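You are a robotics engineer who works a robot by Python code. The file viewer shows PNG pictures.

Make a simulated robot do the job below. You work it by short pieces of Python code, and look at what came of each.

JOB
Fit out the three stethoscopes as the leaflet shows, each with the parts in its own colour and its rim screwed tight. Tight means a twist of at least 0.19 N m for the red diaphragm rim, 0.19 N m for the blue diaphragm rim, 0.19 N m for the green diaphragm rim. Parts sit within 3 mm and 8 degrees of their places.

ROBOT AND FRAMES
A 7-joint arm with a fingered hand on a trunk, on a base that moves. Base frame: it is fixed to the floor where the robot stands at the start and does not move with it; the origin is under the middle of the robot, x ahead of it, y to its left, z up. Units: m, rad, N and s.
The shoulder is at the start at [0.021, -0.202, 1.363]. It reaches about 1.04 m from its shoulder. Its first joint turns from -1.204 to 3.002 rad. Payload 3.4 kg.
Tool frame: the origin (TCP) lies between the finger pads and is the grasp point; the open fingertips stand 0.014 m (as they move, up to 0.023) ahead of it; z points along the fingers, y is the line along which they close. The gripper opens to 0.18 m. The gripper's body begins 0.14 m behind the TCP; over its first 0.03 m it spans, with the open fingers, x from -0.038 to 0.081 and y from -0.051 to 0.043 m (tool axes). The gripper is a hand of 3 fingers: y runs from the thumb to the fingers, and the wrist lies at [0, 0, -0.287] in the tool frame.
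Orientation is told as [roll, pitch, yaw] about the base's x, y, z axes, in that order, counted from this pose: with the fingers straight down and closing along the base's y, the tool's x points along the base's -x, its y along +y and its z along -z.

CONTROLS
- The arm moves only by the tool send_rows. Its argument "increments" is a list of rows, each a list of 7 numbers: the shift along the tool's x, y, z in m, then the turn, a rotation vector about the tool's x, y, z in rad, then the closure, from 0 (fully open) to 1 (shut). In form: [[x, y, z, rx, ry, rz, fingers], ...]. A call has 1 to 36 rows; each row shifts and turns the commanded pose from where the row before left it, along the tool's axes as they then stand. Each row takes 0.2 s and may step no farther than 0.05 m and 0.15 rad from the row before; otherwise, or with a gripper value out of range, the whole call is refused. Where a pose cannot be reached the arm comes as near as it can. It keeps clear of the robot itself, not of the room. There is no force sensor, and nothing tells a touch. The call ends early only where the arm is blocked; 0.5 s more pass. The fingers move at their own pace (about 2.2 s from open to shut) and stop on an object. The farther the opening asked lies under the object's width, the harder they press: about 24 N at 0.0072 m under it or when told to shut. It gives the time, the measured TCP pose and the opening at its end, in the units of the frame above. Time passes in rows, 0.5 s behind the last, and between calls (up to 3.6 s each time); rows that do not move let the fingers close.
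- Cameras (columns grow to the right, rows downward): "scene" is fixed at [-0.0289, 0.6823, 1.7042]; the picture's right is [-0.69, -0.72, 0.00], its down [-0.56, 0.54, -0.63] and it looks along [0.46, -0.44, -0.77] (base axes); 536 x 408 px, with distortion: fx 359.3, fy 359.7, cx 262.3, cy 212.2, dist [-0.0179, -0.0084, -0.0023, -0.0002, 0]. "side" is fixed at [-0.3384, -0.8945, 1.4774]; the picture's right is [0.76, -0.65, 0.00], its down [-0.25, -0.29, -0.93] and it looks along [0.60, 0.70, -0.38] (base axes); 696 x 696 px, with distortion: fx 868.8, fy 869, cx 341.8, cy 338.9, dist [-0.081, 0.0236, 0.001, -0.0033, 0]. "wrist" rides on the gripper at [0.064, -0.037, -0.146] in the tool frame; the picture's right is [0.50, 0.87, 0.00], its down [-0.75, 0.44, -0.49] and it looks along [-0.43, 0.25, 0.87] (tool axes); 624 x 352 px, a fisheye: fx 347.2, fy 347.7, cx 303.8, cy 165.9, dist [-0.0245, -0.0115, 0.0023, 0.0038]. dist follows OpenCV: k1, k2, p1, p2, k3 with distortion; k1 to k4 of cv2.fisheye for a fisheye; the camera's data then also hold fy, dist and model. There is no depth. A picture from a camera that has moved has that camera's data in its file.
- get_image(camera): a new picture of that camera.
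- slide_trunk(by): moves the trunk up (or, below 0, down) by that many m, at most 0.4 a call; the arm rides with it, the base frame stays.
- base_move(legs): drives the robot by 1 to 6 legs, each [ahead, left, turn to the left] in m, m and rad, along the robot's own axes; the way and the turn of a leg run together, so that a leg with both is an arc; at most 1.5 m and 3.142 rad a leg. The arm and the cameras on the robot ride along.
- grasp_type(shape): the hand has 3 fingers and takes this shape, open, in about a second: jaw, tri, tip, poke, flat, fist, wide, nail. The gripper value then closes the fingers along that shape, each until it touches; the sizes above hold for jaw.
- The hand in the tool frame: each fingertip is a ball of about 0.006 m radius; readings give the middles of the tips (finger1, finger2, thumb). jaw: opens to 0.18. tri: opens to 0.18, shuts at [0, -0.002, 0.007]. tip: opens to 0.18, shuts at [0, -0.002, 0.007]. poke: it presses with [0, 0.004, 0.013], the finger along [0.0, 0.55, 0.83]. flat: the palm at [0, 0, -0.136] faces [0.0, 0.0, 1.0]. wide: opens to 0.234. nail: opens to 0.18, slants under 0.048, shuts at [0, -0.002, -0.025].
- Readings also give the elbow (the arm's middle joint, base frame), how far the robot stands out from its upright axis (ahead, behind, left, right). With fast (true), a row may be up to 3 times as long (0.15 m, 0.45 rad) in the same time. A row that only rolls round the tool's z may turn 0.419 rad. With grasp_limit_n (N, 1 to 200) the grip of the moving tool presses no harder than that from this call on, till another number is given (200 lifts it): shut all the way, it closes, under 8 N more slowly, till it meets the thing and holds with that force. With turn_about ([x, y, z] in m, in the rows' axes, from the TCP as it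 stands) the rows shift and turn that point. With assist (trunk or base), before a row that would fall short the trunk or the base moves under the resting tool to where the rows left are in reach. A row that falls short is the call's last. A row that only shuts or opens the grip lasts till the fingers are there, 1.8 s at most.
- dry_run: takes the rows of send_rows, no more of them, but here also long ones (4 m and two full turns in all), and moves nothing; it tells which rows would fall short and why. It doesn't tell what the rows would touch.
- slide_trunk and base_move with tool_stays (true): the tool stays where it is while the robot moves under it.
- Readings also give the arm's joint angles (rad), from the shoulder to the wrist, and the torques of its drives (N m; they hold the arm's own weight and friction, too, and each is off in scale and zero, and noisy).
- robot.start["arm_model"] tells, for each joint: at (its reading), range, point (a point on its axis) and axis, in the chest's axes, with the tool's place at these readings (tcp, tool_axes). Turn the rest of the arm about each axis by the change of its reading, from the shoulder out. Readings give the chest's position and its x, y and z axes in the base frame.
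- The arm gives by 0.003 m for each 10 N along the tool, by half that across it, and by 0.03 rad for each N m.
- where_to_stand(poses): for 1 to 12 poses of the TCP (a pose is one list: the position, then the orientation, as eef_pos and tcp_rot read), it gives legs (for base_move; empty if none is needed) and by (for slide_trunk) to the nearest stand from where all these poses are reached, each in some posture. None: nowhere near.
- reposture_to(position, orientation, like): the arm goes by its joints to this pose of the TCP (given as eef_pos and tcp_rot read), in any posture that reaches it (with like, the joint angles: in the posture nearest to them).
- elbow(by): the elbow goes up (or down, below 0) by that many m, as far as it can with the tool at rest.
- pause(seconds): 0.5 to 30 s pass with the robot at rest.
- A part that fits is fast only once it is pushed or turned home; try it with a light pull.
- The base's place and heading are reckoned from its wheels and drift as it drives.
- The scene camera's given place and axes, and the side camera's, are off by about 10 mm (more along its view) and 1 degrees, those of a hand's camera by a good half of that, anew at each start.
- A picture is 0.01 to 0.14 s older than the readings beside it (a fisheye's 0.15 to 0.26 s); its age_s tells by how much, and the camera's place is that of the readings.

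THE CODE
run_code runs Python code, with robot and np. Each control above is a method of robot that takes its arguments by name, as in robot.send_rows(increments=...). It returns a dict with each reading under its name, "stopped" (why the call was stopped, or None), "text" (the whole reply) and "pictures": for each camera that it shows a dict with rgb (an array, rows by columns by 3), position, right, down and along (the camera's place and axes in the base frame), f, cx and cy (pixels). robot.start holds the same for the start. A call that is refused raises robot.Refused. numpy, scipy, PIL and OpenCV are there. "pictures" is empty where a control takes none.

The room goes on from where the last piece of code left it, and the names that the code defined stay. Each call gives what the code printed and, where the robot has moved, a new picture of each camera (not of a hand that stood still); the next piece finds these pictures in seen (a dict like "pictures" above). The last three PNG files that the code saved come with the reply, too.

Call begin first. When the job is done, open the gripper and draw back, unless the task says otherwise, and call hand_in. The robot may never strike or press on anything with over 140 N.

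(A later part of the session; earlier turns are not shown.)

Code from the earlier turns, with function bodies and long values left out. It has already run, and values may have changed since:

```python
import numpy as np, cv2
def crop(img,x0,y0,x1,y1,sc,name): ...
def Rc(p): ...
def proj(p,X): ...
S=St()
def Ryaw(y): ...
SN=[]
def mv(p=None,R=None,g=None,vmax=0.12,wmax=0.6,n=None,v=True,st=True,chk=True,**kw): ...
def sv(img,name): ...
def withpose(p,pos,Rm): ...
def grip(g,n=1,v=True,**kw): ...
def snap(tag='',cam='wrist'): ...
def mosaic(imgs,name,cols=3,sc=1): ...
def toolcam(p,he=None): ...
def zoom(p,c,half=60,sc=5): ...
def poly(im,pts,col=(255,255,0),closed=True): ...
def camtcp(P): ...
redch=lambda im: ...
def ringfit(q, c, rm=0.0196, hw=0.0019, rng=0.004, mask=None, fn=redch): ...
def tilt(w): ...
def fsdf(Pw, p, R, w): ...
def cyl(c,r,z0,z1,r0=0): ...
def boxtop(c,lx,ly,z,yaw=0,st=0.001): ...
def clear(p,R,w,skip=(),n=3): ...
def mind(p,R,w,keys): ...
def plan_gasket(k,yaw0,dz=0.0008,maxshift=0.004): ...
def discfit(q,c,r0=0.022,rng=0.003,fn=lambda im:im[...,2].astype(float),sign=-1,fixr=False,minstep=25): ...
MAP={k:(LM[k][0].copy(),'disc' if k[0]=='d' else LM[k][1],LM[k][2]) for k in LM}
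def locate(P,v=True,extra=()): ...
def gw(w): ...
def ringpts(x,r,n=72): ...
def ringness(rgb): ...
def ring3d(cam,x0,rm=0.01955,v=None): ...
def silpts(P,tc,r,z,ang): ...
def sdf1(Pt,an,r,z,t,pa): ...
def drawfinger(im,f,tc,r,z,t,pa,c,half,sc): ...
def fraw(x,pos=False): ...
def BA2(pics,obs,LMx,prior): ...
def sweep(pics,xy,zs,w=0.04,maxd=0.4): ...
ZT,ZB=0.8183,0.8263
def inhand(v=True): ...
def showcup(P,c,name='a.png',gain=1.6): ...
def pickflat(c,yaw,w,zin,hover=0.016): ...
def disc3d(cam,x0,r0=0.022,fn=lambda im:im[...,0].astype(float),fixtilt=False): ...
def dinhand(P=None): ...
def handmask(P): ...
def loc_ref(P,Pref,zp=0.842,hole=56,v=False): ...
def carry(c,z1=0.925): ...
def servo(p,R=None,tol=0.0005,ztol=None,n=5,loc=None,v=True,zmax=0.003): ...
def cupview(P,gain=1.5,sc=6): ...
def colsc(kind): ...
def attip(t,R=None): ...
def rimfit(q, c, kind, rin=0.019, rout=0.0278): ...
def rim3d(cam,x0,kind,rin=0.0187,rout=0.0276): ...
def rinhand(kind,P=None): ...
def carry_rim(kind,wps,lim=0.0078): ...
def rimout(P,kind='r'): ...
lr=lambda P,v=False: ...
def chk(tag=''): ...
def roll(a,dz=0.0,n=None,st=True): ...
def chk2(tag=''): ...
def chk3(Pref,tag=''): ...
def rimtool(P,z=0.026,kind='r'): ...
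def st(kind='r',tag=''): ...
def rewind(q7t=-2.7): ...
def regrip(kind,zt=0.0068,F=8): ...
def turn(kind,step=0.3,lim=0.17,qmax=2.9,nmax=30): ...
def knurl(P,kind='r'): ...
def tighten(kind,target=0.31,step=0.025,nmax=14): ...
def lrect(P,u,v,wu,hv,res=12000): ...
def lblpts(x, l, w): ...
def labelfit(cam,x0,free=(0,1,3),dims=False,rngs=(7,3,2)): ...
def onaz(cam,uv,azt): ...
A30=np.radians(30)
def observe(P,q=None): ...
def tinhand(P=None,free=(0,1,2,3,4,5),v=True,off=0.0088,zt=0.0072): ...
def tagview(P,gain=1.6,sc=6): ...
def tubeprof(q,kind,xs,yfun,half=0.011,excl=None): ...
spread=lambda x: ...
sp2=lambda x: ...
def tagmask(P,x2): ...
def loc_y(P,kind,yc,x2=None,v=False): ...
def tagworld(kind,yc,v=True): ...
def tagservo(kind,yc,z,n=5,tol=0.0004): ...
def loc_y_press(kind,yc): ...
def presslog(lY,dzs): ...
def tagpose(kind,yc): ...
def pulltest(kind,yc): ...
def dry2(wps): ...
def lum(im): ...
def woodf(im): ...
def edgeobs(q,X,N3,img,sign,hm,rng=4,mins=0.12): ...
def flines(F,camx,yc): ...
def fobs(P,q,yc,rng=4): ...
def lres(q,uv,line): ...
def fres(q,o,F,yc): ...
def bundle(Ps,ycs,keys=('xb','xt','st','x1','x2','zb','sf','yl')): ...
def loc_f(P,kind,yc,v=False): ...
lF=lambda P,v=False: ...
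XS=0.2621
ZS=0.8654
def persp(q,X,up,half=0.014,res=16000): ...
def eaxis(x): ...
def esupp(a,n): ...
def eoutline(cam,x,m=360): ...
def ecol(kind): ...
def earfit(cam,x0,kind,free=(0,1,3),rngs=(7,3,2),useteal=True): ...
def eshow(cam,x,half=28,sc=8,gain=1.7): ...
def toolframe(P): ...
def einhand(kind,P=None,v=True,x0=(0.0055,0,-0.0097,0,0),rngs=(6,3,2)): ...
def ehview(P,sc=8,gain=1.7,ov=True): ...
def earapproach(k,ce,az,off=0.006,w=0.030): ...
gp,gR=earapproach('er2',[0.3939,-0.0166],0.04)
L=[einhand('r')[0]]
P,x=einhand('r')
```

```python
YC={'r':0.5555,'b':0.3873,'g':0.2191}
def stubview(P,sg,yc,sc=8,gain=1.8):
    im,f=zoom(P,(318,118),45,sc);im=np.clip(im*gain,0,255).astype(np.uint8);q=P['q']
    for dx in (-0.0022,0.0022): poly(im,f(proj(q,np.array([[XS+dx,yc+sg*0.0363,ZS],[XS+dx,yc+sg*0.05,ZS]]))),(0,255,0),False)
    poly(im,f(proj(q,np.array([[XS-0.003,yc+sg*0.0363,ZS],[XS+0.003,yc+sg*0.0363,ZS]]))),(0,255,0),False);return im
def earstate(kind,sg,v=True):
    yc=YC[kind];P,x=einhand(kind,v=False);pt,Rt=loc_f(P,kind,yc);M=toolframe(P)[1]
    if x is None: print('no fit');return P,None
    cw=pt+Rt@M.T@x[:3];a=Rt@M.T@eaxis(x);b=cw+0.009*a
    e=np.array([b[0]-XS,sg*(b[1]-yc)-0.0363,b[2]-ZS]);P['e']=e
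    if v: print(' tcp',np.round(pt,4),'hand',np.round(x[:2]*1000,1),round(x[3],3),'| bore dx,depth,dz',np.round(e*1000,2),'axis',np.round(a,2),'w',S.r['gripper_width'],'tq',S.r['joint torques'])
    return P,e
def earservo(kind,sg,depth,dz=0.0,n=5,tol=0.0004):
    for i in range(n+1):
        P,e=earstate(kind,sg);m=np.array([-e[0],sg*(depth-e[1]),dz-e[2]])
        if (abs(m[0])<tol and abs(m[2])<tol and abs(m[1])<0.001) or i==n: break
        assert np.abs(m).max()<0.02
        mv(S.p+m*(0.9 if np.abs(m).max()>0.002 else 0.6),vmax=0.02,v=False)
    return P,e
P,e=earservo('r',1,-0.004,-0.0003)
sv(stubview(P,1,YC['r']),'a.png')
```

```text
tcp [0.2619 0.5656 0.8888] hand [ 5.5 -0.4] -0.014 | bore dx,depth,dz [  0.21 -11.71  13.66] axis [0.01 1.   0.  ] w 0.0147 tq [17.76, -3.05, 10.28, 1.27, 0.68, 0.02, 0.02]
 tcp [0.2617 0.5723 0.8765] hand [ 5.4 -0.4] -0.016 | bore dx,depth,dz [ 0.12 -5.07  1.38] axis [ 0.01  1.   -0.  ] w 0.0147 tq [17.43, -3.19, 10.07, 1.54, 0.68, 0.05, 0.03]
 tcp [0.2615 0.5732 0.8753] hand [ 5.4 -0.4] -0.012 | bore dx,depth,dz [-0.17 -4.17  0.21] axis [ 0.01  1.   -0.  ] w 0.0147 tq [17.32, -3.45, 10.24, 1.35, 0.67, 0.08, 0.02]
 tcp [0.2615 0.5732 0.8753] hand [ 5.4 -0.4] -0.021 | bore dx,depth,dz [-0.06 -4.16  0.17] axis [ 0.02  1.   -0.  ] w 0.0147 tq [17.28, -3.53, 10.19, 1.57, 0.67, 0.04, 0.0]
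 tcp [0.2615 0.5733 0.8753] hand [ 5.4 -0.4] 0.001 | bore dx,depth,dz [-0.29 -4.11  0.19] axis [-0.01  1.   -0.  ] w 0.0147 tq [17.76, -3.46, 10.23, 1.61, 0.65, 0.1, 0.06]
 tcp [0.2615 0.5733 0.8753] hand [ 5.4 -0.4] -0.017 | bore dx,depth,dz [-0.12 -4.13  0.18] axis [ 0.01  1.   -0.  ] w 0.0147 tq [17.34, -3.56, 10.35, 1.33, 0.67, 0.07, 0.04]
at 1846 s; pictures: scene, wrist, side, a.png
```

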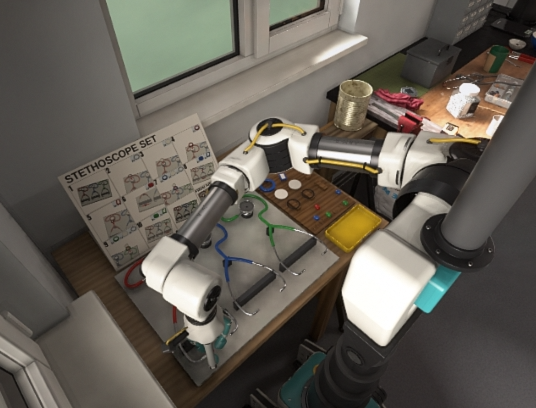

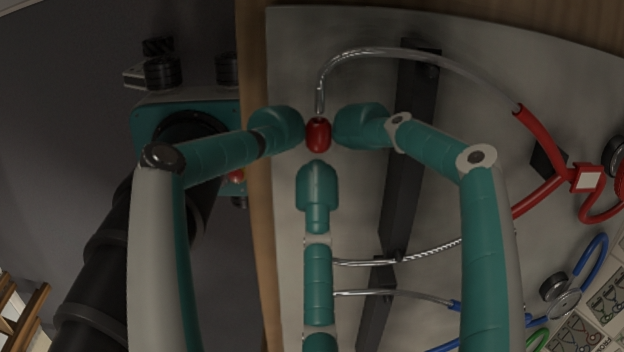

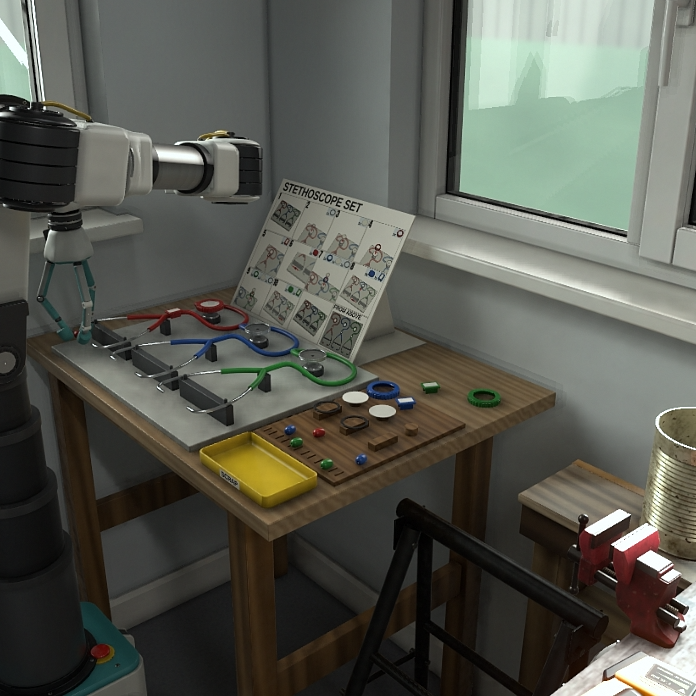

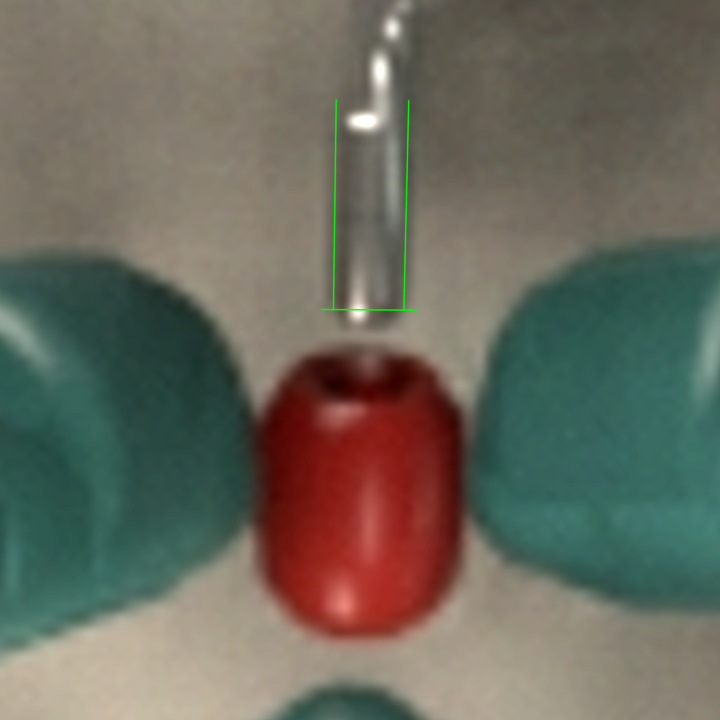

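```python
def earinsert(kind,sg,P,e,depths,dz=-0.0002,lim=0.0012):
    LL=[];x0=P['ex'].copy()
    for dp in depths:
        m=np.array([-e[0]*0.6,sg*min(dp-e[1],0.003),(dz-e[2])*0.6]);mv(S.p+m,n=3,v=False);P,e=earstate(kind,sg);LL.append(P)
        if e is None or np.abs(P['ex'][:2]-x0[:2]).max()>lim or abs(P['ex'][3]-x0[3])>0.2: print('shifted in hand');break
    return LL,P,e
mv(S.p+[0,0.002,0.0007],n=3,v=False);P,e=earstate('r',1)
L,P,e=earinsert('r',1,P,e,[-0.0005,0.0015,0.0035,0.0055])
mosaic([stubview(p,1,YC['r'],6) for p in L],'a.png',cols=2)
```

```text
tcp [0.2619 0.5753 0.8751] hand [ 5.3 -0.4] -0.009 | bore dx,depth,dz [ 0.16 -2.21  0.  ] axis [ 0.  1. -0.] w 0.0147 tq [17.34, -2.89, 10.33, 1.48, 0.66, 0.07, 0.05]
 tcp [0.2622 0.5774 0.8756] hand [ 4.6 -0.3] 0.022 | bore dx,depth,dz [ 0.13 -0.88  0.51] axis [-0.03  1.   -0.  ] w 0.0169 tq [17.51, -3.07, 10.36, 1.41, 0.69, 0.02, 0.03]
 tcp [0.2618 0.5796 0.8754] hand [ 2.2 -0.6] 0.016 | bore dx,depth,dz [ 0.06 -1.06  0.27] axis [-0.02  1.    0.  ] w 0.0169 tq [17.14, -3.34, 10.26, 1.77, 0.73, -0.06, 0.05]
shifted in hand
at 1852 s; pictures: scene, wrist, side, a.png
```

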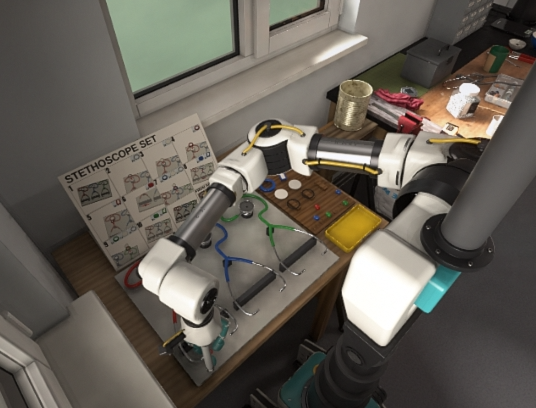

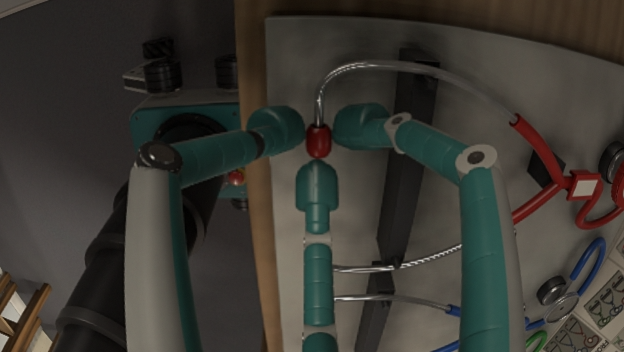

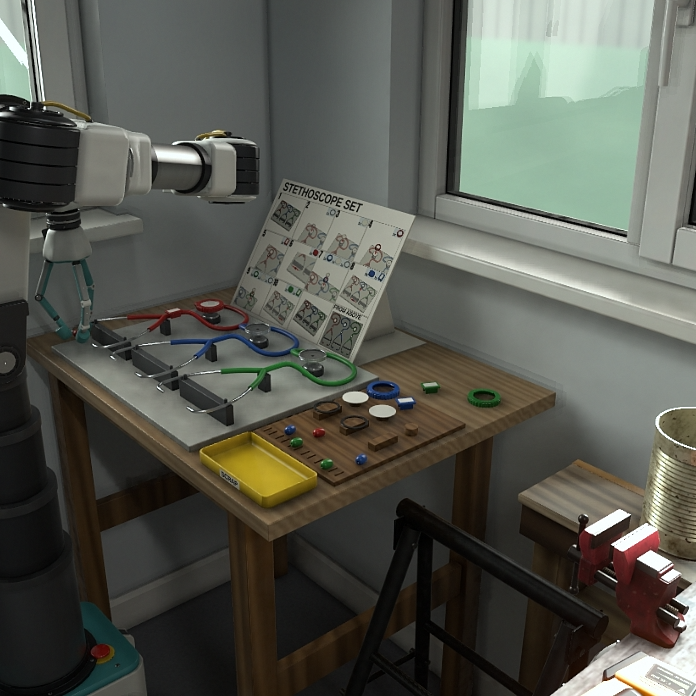

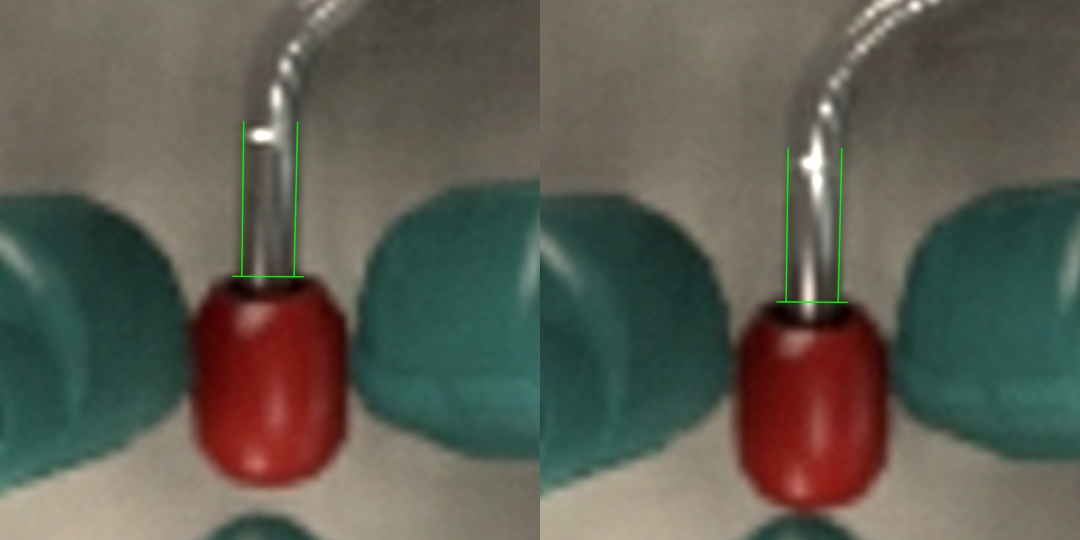

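```python
def ez(P,gain=2.2):
    im,f=zoom(P,(318,128),26,10);return np.clip(255*(np.clip(im*gain/255,0,1))**0.8,0,255).astype(np.uint8)
idx=len(SN)
mosaic([ez(p) for p in [SN[-4],SN[-3],SN[-2],SN[-1]]],'a.png',cols=2)
for p in SN[-4:]: print(p['e']*1000,p['last']['fingertips'])
crop(seen['side']['rgb'],55,305,125,360,14,'b.png')
```

```text
[-0.1246 -4.1289  0.1784] [[0.0136, 0.0077, 0.0066], [-0.0131, 0.007, 0.0078], [-0.0001, -0.0148, 0.0079]]
[ 0.1578 -2.2053  0.0031] [[0.0136, 0.0077, 0.0066], [-0.0131, 0.007, 0.0078], [-0.0001, -0.0148, 0.0079]]
[ 0.1257 -0.8816  0.5083] [[0.0136, 0.0077, 0.0066], [-0.0131, 0.007, 0.0078], [0.0, -0.0141, 0.0063]]
[ 0.0617 -1.0591  0.2661] [[0.0136, 0.0077, 0.0066], [-0.0131, 0.007, 0.0078], [0.0, -0.0141, 0.0063]]
at 1852 s; pictures: a.png, b.png
```

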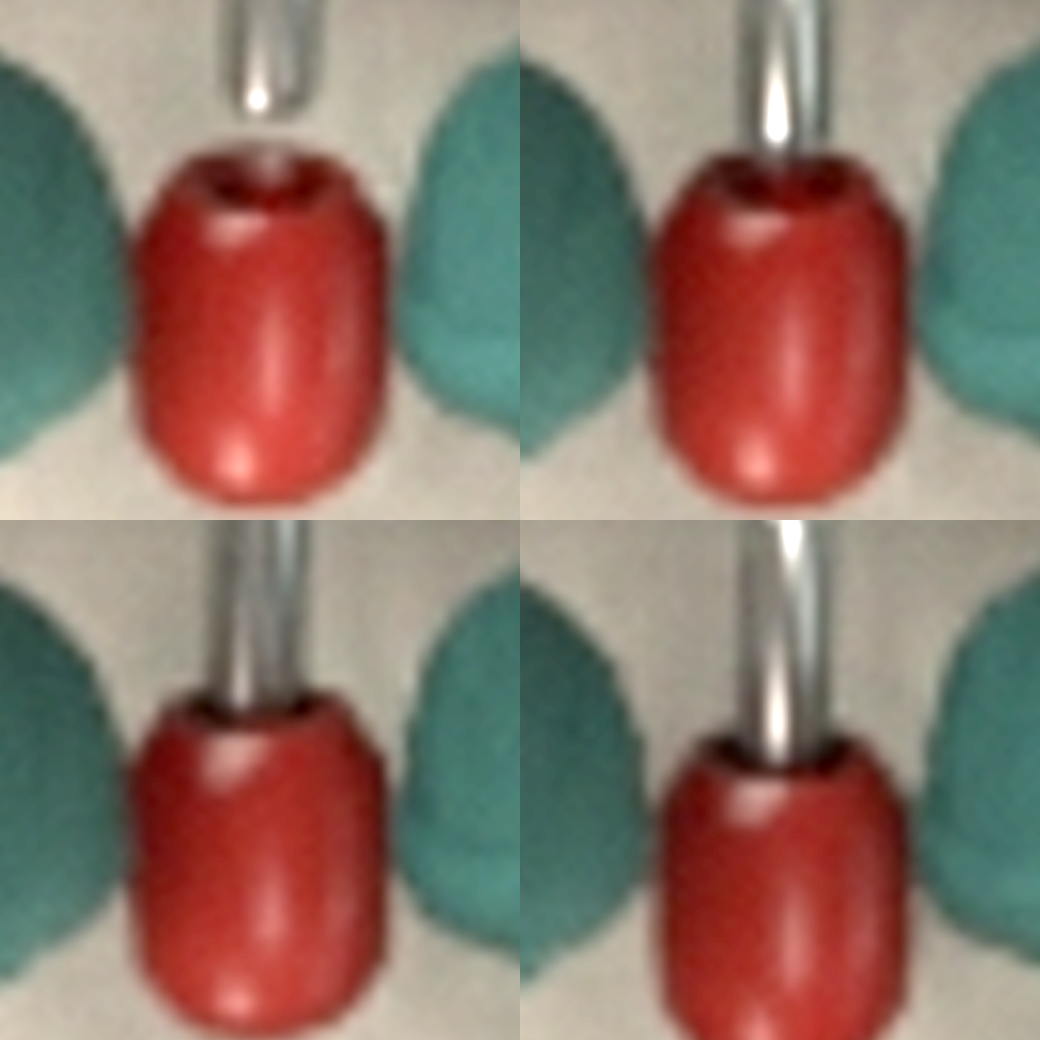

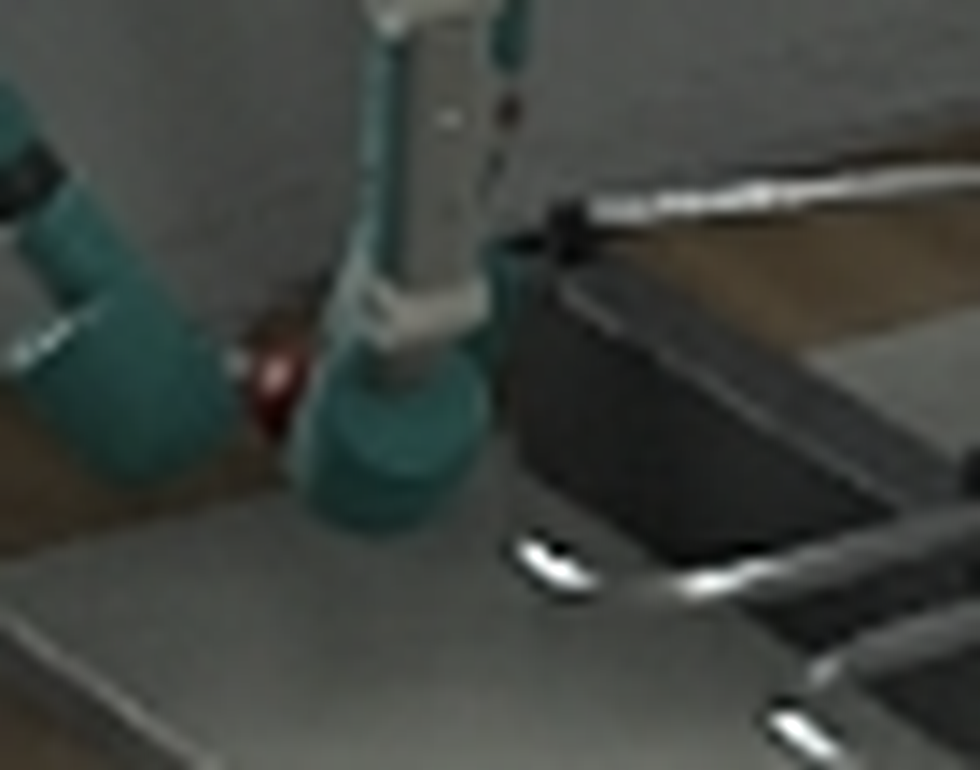

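```python
grip(gw(0.0126),2,grasp_limit_n=3);P,e=earstate('r',1);L=[SN[-2],P]
S.r=robot.pause(seconds=3);P,e=earstate('r',1);L.append(P);print(S.r['fingertips'])
def ez(P,gain=2.2):
    im,f=zoom(P,(318,134),28,9);return np.clip(255*(np.clip(im*gain/255,0,1))**0.8,0,255).astype(np.uint8)
mosaic([ez(p) for p in L],'a.png',cols=3)
```

```text
g 0.9299999999999999 w 0.0165 [[0.0108, 0.0069, 0.0077], [-0.0099, 0.0057, 0.0056], [-0.0003, -0.0141, 0.0057]]
 tcp [0.2619 0.5795 0.8754] hand [2.  0.3] -0.095 | bore dx,depth,dz [ 0.26 -1.37  0.3 ] axis [0.09 1.   0.  ] w 0.0165 tq [17.17, -3.94, 10.58, 1.35, 0.77, -0.08, 0.07]
 tcp [0.2619 0.5795 0.8754] hand [2.1 0.5] -0.063 | bore dx,depth,dz [-0.11 -1.25  0.32] axis [0.06 1.   0.  ] w 0.0167 tq [17.03, -4.09, 10.25, 1.58, 0.89, -0.11, 0.03]
[[0.0108, 0.0069, 0.0077], [-0.0099, 0.0057, 0.0056], [-0.0003, -0.0141, 0.0057]]
at 1857 s; pictures: scene, wrist, side, a.png
```

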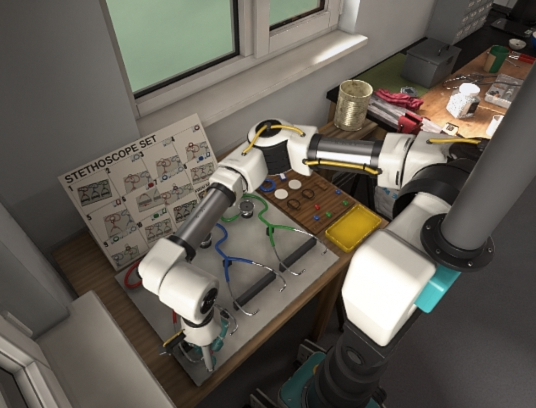

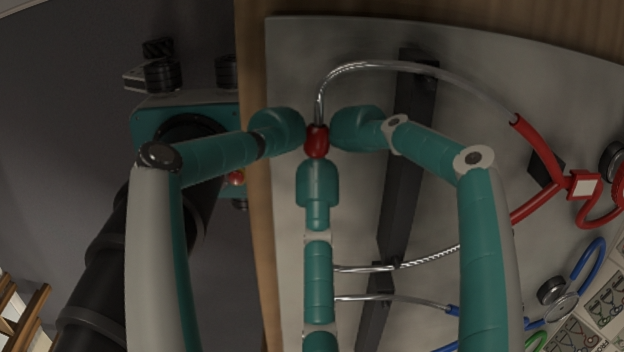

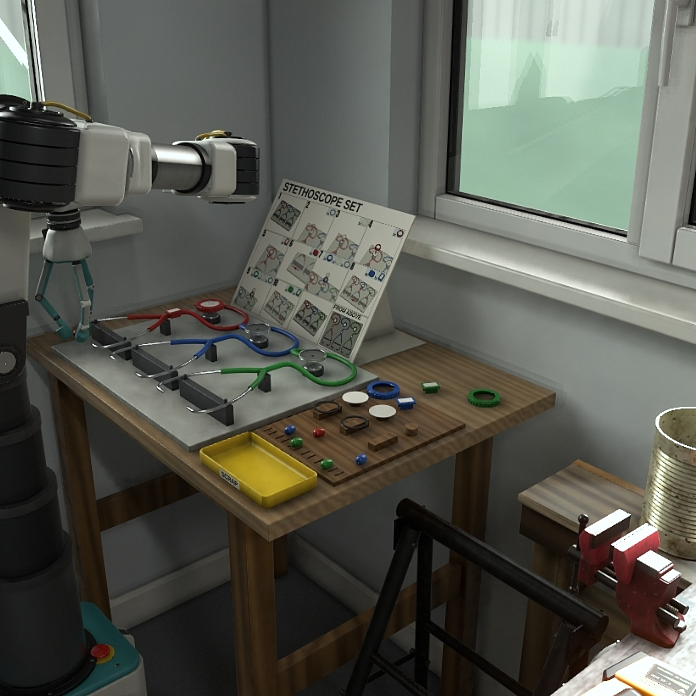

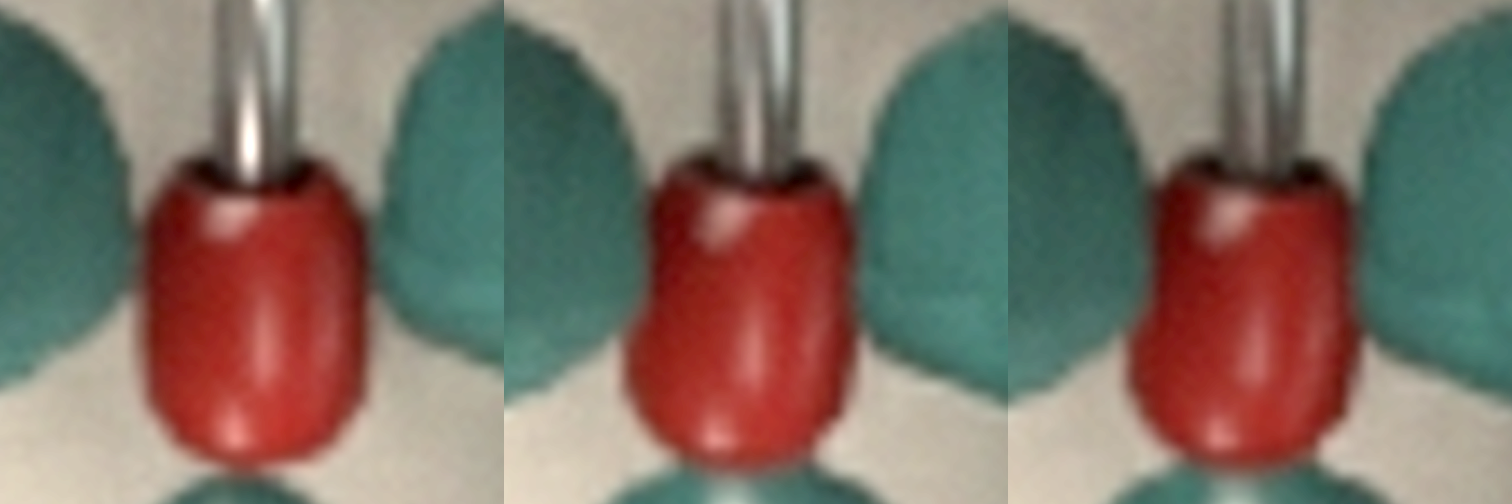

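```python
mv(S.p+[0,-0.0025,0],n=3,v=False);P,e=earstate('r',1);L=[P]
P,e=earservo('r',1,-0.003,-0.0008,n=3);L.append(P)
LL,P,e=earinsert('r',1,P,e,[-0.0012,0.0003],dz=-0.0008,lim=0.0008);L+=LL
mosaic([ez(p) for p in L],'a.png',cols=2)
```

```text
tcp [0.2623 0.5779 0.8751] hand [2.4 0.8] -0.009 | bore dx,depth,dz [-0.5  -2.45  0.01] axis [ 0.  1. -0.] w 0.0171 tq [17.62, -3.61, 10.22, 1.72, 0.63, 0.07, -0.01]
 tcp [0.2624 0.5779 0.8751] hand [2.5 0.8] -0.01 | bore dx,depth,dz [-0.48 -2.43  0.01] axis [ 0.01  1.   -0.  ] w 0.0171 tq [17.62, -3.61, 10.22, 1.72, 0.63, 0.07, -0.01]
 tcp [0.2619 0.5774 0.8743] hand [2.4 0.8] -0.022 | bore dx,depth,dz [-0.77 -3.07 -0.78] axis [ 0.02  1.   -0.  ] w 0.0171 tq [17.33, -3.41, 10.06, 1.7, 0.66, 0.09, -0.01]
 tcp [0.2629 0.5773 0.8746] hand [2.5 0.7] -0.017 | bore dx,depth,dz [ 0.12 -3.07 -0.51] axis [ 0.01  1.   -0.  ] w 0.0171 tq [17.67, -3.55, 10.19, 1.33, 0.66, 0.1, 0.05]
 tcp [0.2626 0.5787 0.8743] hand [2.4 0.8] -0.016 | bore dx,depth,dz [-0.17 -1.7  -0.77] axis [ 0.01  1.   -0.  ] w 0.0171 tq [17.63, -3.47, 10.24, 1.54, 0.69, 0.08, 0.02]
 tcp [0.2627 0.58   0.8748] hand [2.1 0.8] -0.016 | bore dx,depth,dz [-0.17 -0.77 -0.27] axis [ 0.01  1.   -0.  ] w 0.0171 tq [17.79, -3.36, 10.49, 1.18, 0.44, -0.13, 0.01]
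at 1872 s; pictures: scene, wrist, side, a.png
```

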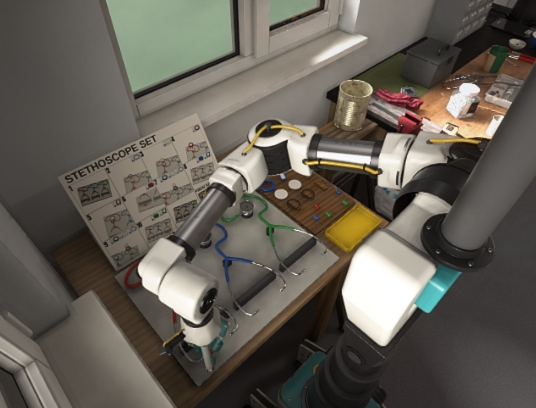

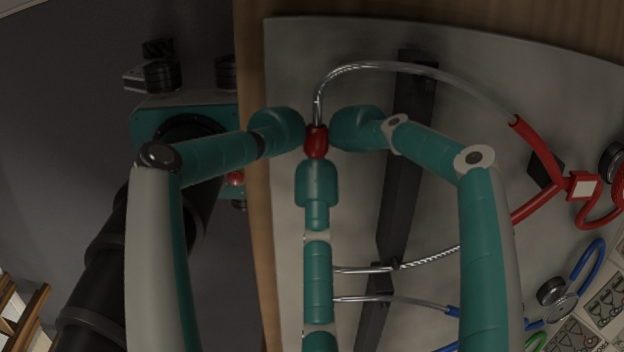

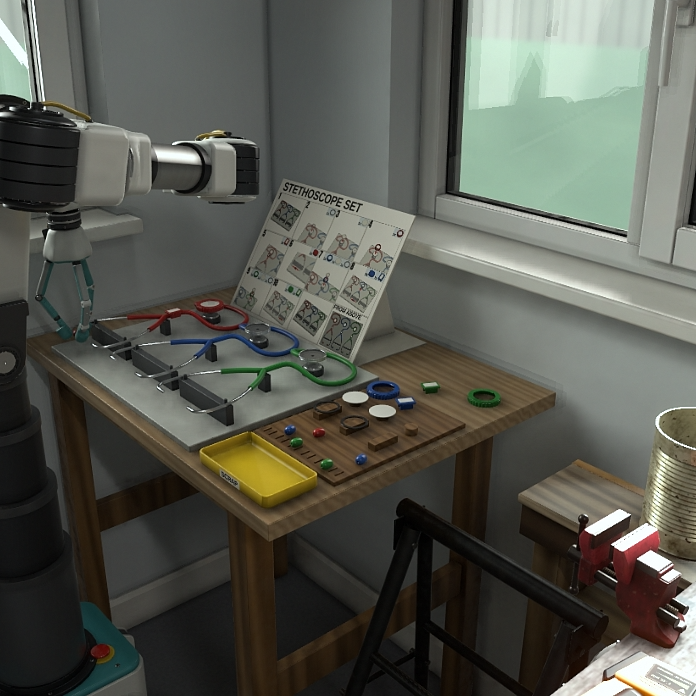

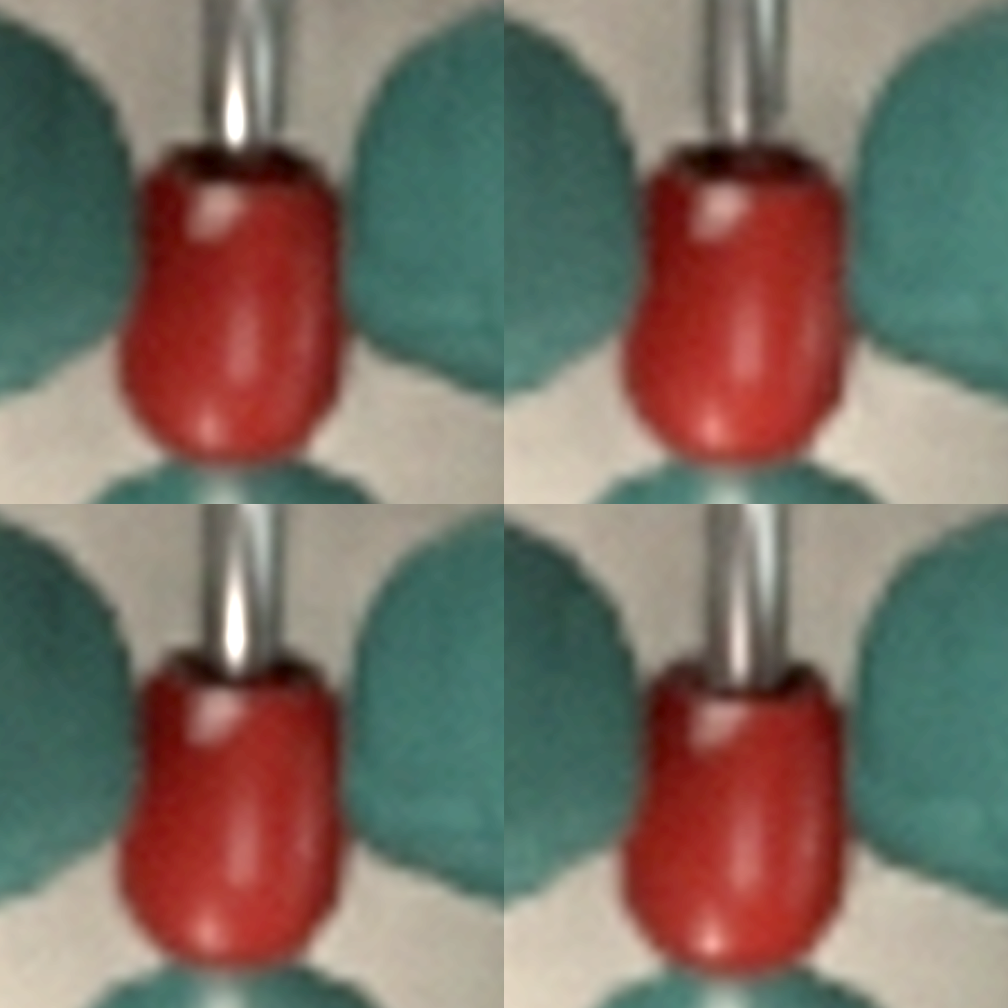

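```python
def probe(kind,sg,dz,dx=0.0,over=0.0008,back=True):
    if back: mv(S.p+[0,-sg*0.0022,0],n=3,v=False)
    for i in range(4):
        P,e=earstate(kind,sg,False);m=np.array([dx-e[0],sg*(-0.003-e[1]),dz-e[2]])
        if abs(m[0])<0.0005 and abs(m[2])<0.0004: break
        mv(S.p+m*0.8+[0,sg*0.0005*(-1)**i,0],n=3,v=False)
    else: P,e=earstate(kind,sg,False)
    t0=np.array(S.r['joint torques']);P0=P
    mv(S.p+[0,sg*(over-e[1]),0],n=5,v=False);P,e=earstate(kind,sg);print('   dtq',np.round(np.array(S.r['joint torques'])-t0,2))
    return P0,P,e
L=[]
for dz in [-0.0015,-0.0024]:
    P0,P,e=probe('r',1,dz,over=0.0003);L+=[P0,P]
    if e[1]>-0.0001: break
mosaic([ez(p) for p in L],'a.png',cols=2)
```

```text
tcp [0.2626 0.581  0.874 ] hand [1.7 0.9] -0.048 | bore dx,depth,dz [ 0.06 -0.05 -1.15] axis [ 0.04  1.   -0.  ] w 0.0165 tq [17.43, -3.81, 10.19, 1.17, 0.44, -0.08, 0.03]
   dtq [-0.23 -0.04 -0.39 -0.36 -0.26 -0.13 -0.01]
at 1885 s; pictures: scene, wrist, side, a.png
```

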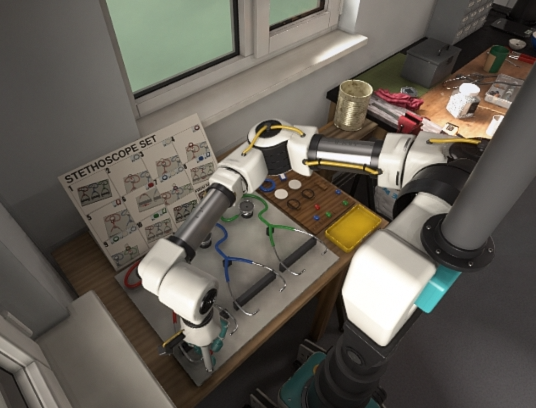

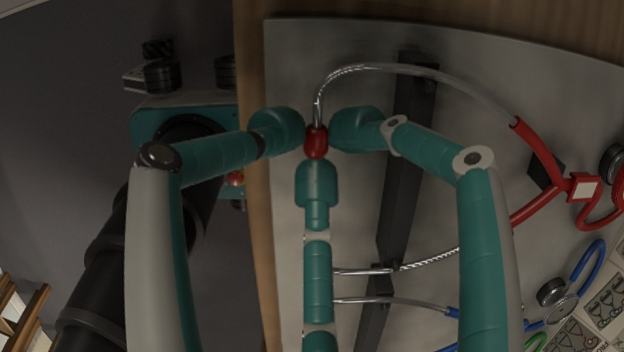

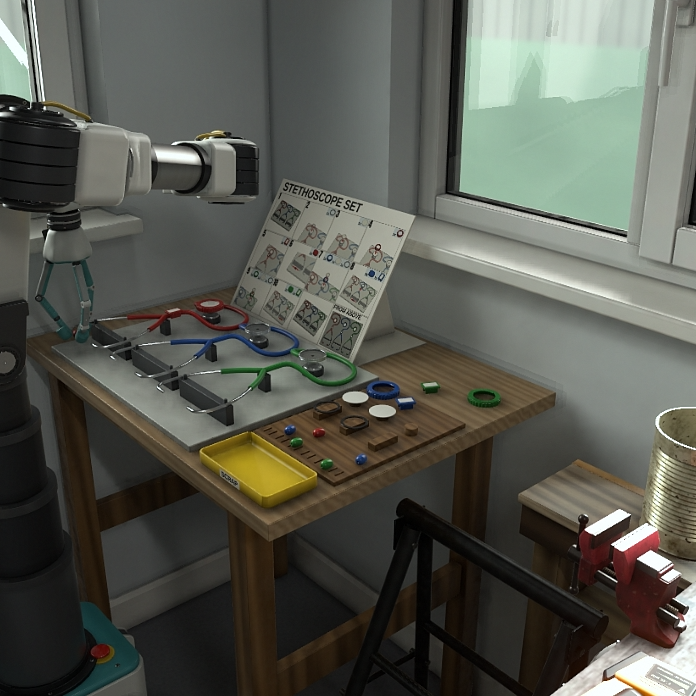

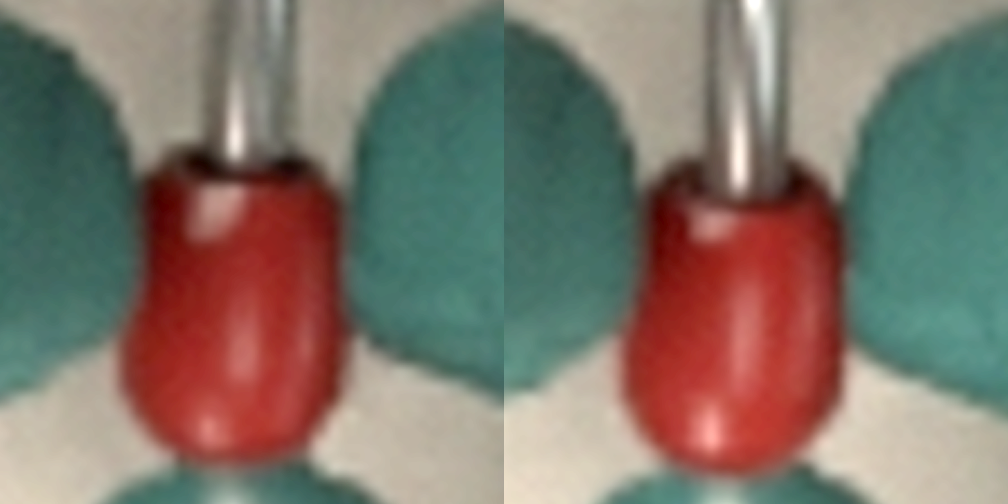

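```python
L=[]
for k in range(3):
    d_=e[1];mv(S.p+[0,0.001,0.0003 if k==0 else 0],n=3,v=False);P,e=earstate('r',1);L.append(P);print(S.r['fingertips'])
    if P['ex'][0]<0.0007: break
mosaic([ez(p) for p in L],'a.png',cols=3)
```

```text
tcp [0.2627 0.5816 0.8737] hand [1.7 0.9] -0.03 | bore dx,depth,dz [-0.06  0.48 -1.45] axis [ 0.03  1.   -0.  ] w 0.0161 tq [17.33, -3.81, 10.64, 1.09, 0.29, -0.51, 0.04]
[[0.0102, 0.0063, 0.0065], [-0.0115, 0.0055, 0.0068], [-0.0003, -0.0141, 0.0057]]
 tcp [0.2623 0.5818 0.8739] hand [1.7 0.8] -0.03 | bore dx,depth,dz [-0.36  0.7  -1.16] axis [ 0.03  1.   -0.  ] w 0.0156 tq [17.33, -4.27, 10.7, 1.33, 0.51, -0.62, 0.04]
[[0.0102, 0.0063, 0.0065], [-0.0107, 0.0051, 0.0062], [-0.0004, -0.0137, 0.0075]]
 tcp [0.2625 0.5824 0.8745] hand [1.6 0.6] 0.029 | bore dx,depth,dz [-0.53  1.19 -0.61] axis [-0.03  1.   -0.  ] w 0.0159 tq [17.37, -4.58, 11.23, 1.22, 0.35, -0.74, 0.01]
[[0.011, 0.0052, 0.0069], [-0.0095, 0.005, 0.0058], [-0.0004, -0.0137, 0.0075]]
at 1894 s; pictures: scene, wrist, side, a.png
```

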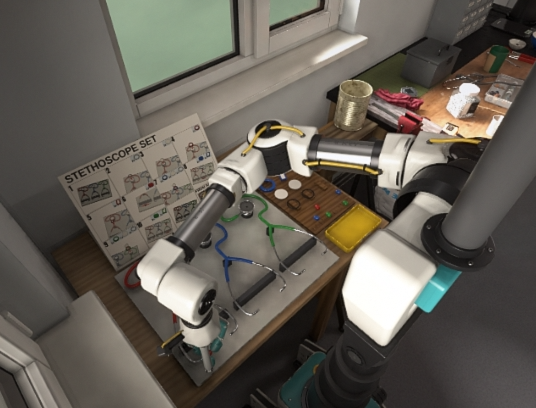

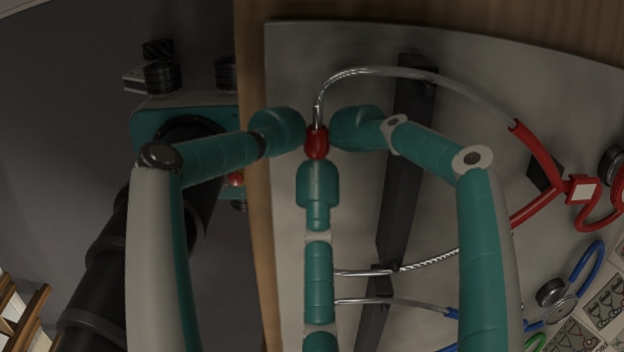

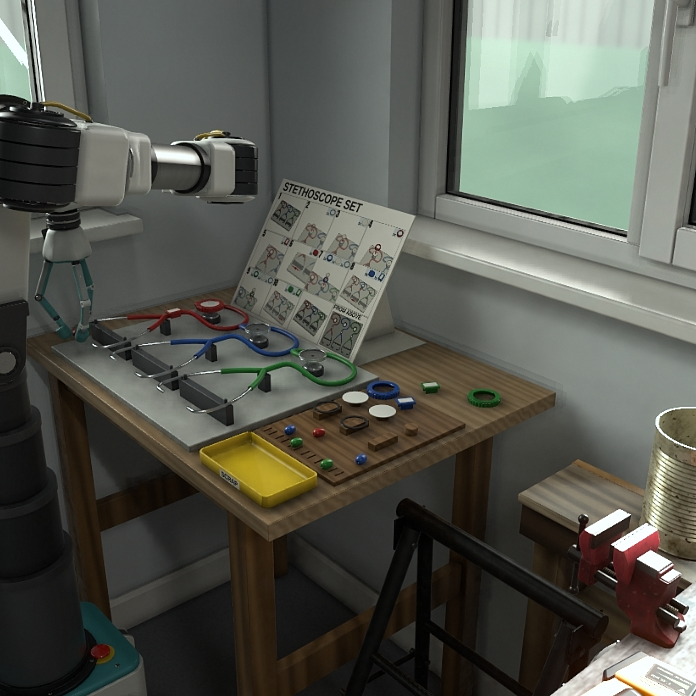

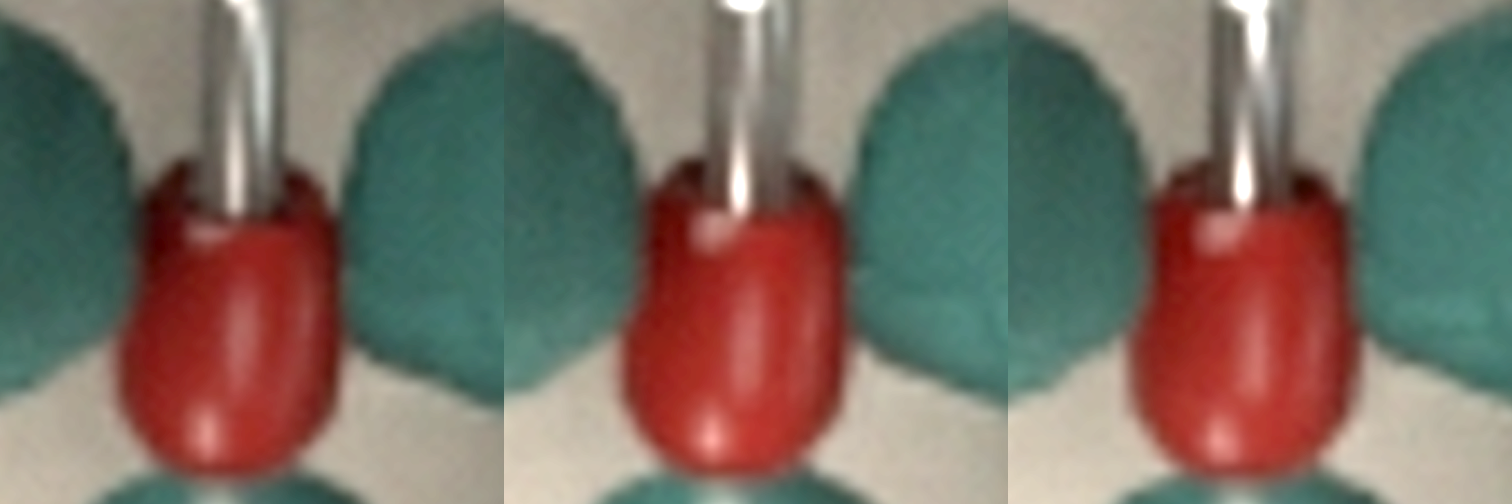

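```python
L=[]
mv(S.p+[0.0002,-0.0012,0.0005],n=3,v=False);P,e=earstate('r',1);L.append(P)
for k in range(3):
    mv(S.p+[0,0.0,0.0006],n=3,v=False);P,e=earstate('r',1);L.append(P)
    if S.r['joint torques'][5]>-0.1: break
mosaic([ez(p) for p in L],'a.png',cols=2)
```

```text
tcp [0.2627 0.5818 0.8747] hand [2.  0.9] -0.0 | bore dx,depth,dz [-0.28  0.98 -0.46] axis [-0.01  1.   -0.  ] w 0.0161 tq [17.24, -3.59, 10.81, 1.5, 0.54, -0.29, 0.01]
 tcp [0.2628 0.5818 0.8746] hand [2.  0.9] 0.0 | bore dx,depth,dz [-0.27  0.94 -0.49] axis [-0.01  1.   -0.  ] w 0.0163 tq [17.37, -4.16, 10.45, 1.39, 0.47, -0.28, 0.06]
 tcp [0.2628 0.5818 0.8749] hand [2.1 0.9] 0.006 | bore dx,depth,dz [-0.39  1.09 -0.22] axis [-0.01  1.   -0.  ] w 0.0166 tq [17.83, -3.64, 10.81, 1.03, 0.42, -0.24, 0.09]
 tcp [0.2629 0.5817 0.8754] hand [2.2 1. ] 0.026 | bore dx,depth,dz [-0.44  1.11  0.32] axis [-0.03  1.   -0.  ] w 0.0166 tq [18.01, -3.42, 10.87, 1.18, 0.42, -0.26, 0.03]
at 1904 s; pictures: scene, wrist, side, a.png
```

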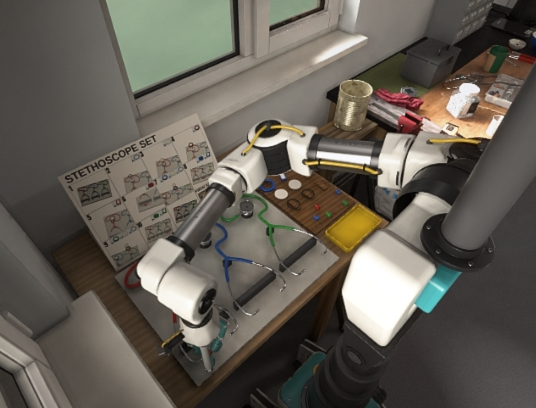

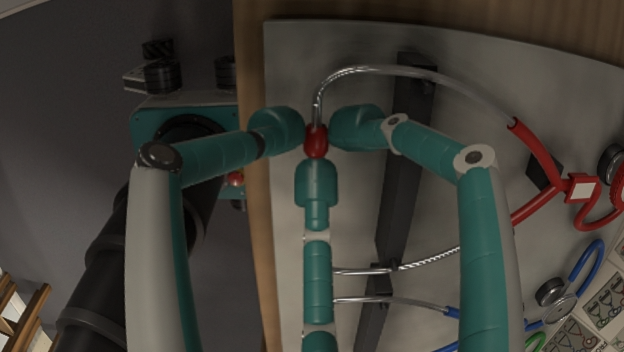

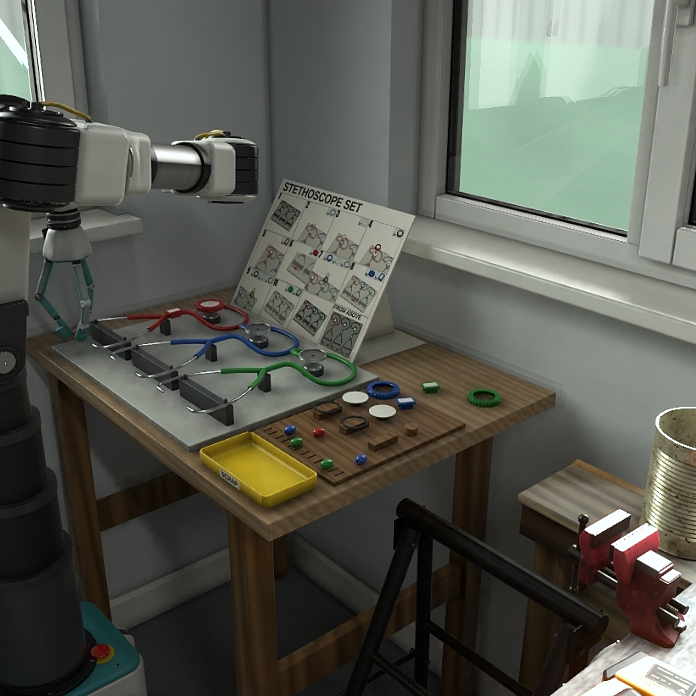

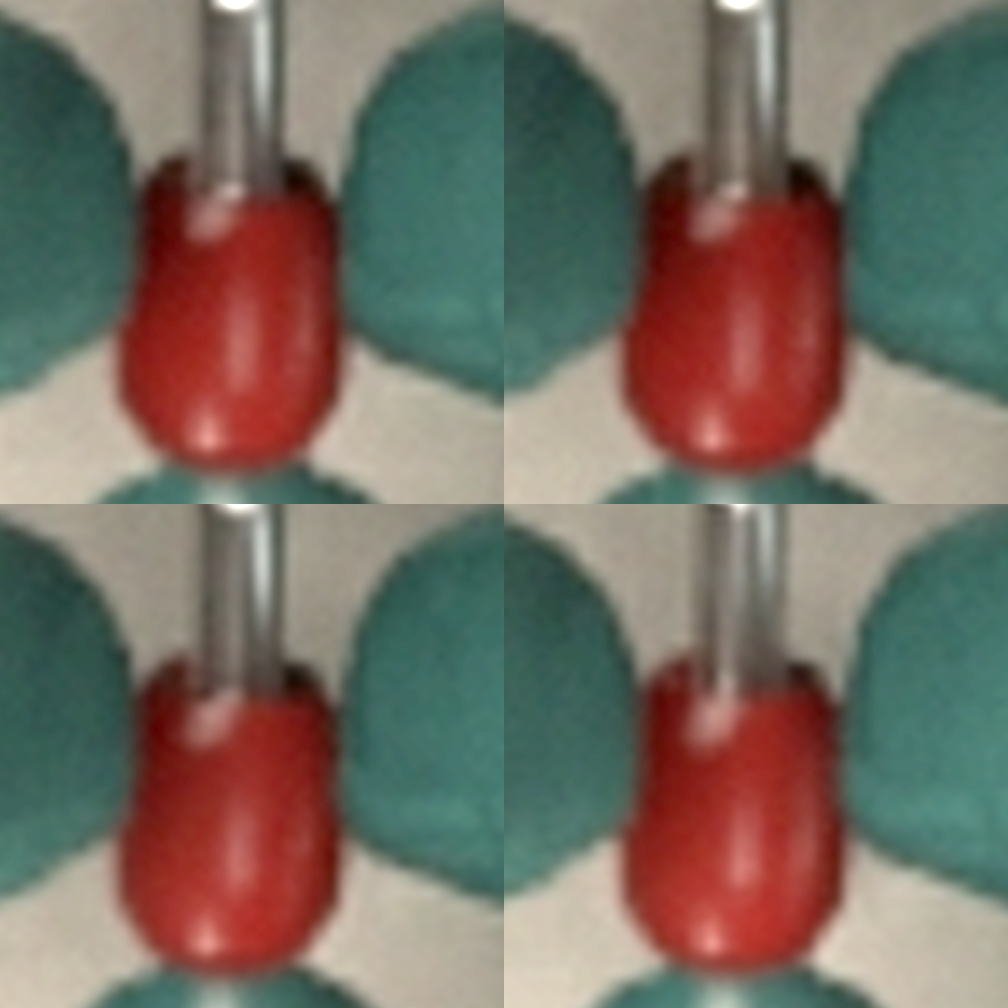

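```python
L=[]
for k in range(4):
    mv(S.p+[0,0.001,-0.0004 if k==0 else 0],n=3,v=False);P,e=earstate('r',1);L.append(P)
    if P['ex'][0]<0.0007 or S.r['joint torques'][5]<-1.0: break
print(S.r['fingertips'])
mosaic([ez(p) for p in L],'a.png',cols=2)
```

```text
tcp [0.2626 0.5825 0.8756] hand [1.9 0.6] -0.035 | bore dx,depth,dz [0.09 1.62 0.55] axis [ 0.03  1.   -0.  ] w 0.0166 tq [17.42, -4.13, 11.08, 1.42, 0.65, -0.51, 0.09]
 tcp [0.2623 0.5831 0.8759] hand [1.3 0.2] 0.028 | bore dx,depth,dz [-0.33  1.61  0.75] axis [-0.03  1.   -0.  ] w 0.0156 tq [17.8, -4.5, 11.64, 1.06, 0.28, -0.72, 0.03]
 tcp [0.2624 0.5842 0.876 ] hand [1.1 0.3] 0.031 | bore dx,depth,dz [-0.28  2.54  0.94] axis [-0.04  1.    0.  ] w 0.0161 tq [17.57, -4.1, 11.46, 0.91, 0.37, -0.73, 0.01]
 tcp [0.2626 0.5851 0.8756] hand [0.5 0.8] -0.043 | bore dx,depth,dz [0.09 2.78 0.52] axis [0.04 1.   0.  ] w 0.0162 tq [17.67, -4.09, 11.3, 1.06, 0.38, -0.8, 0.04]
[[0.0099, 0.0075, 0.0081], [-0.0115, 0.0047, 0.0059], [-0.0007, -0.0135, 0.0074]]
at 1919 s; pictures: scene, wrist, side, a.png
```

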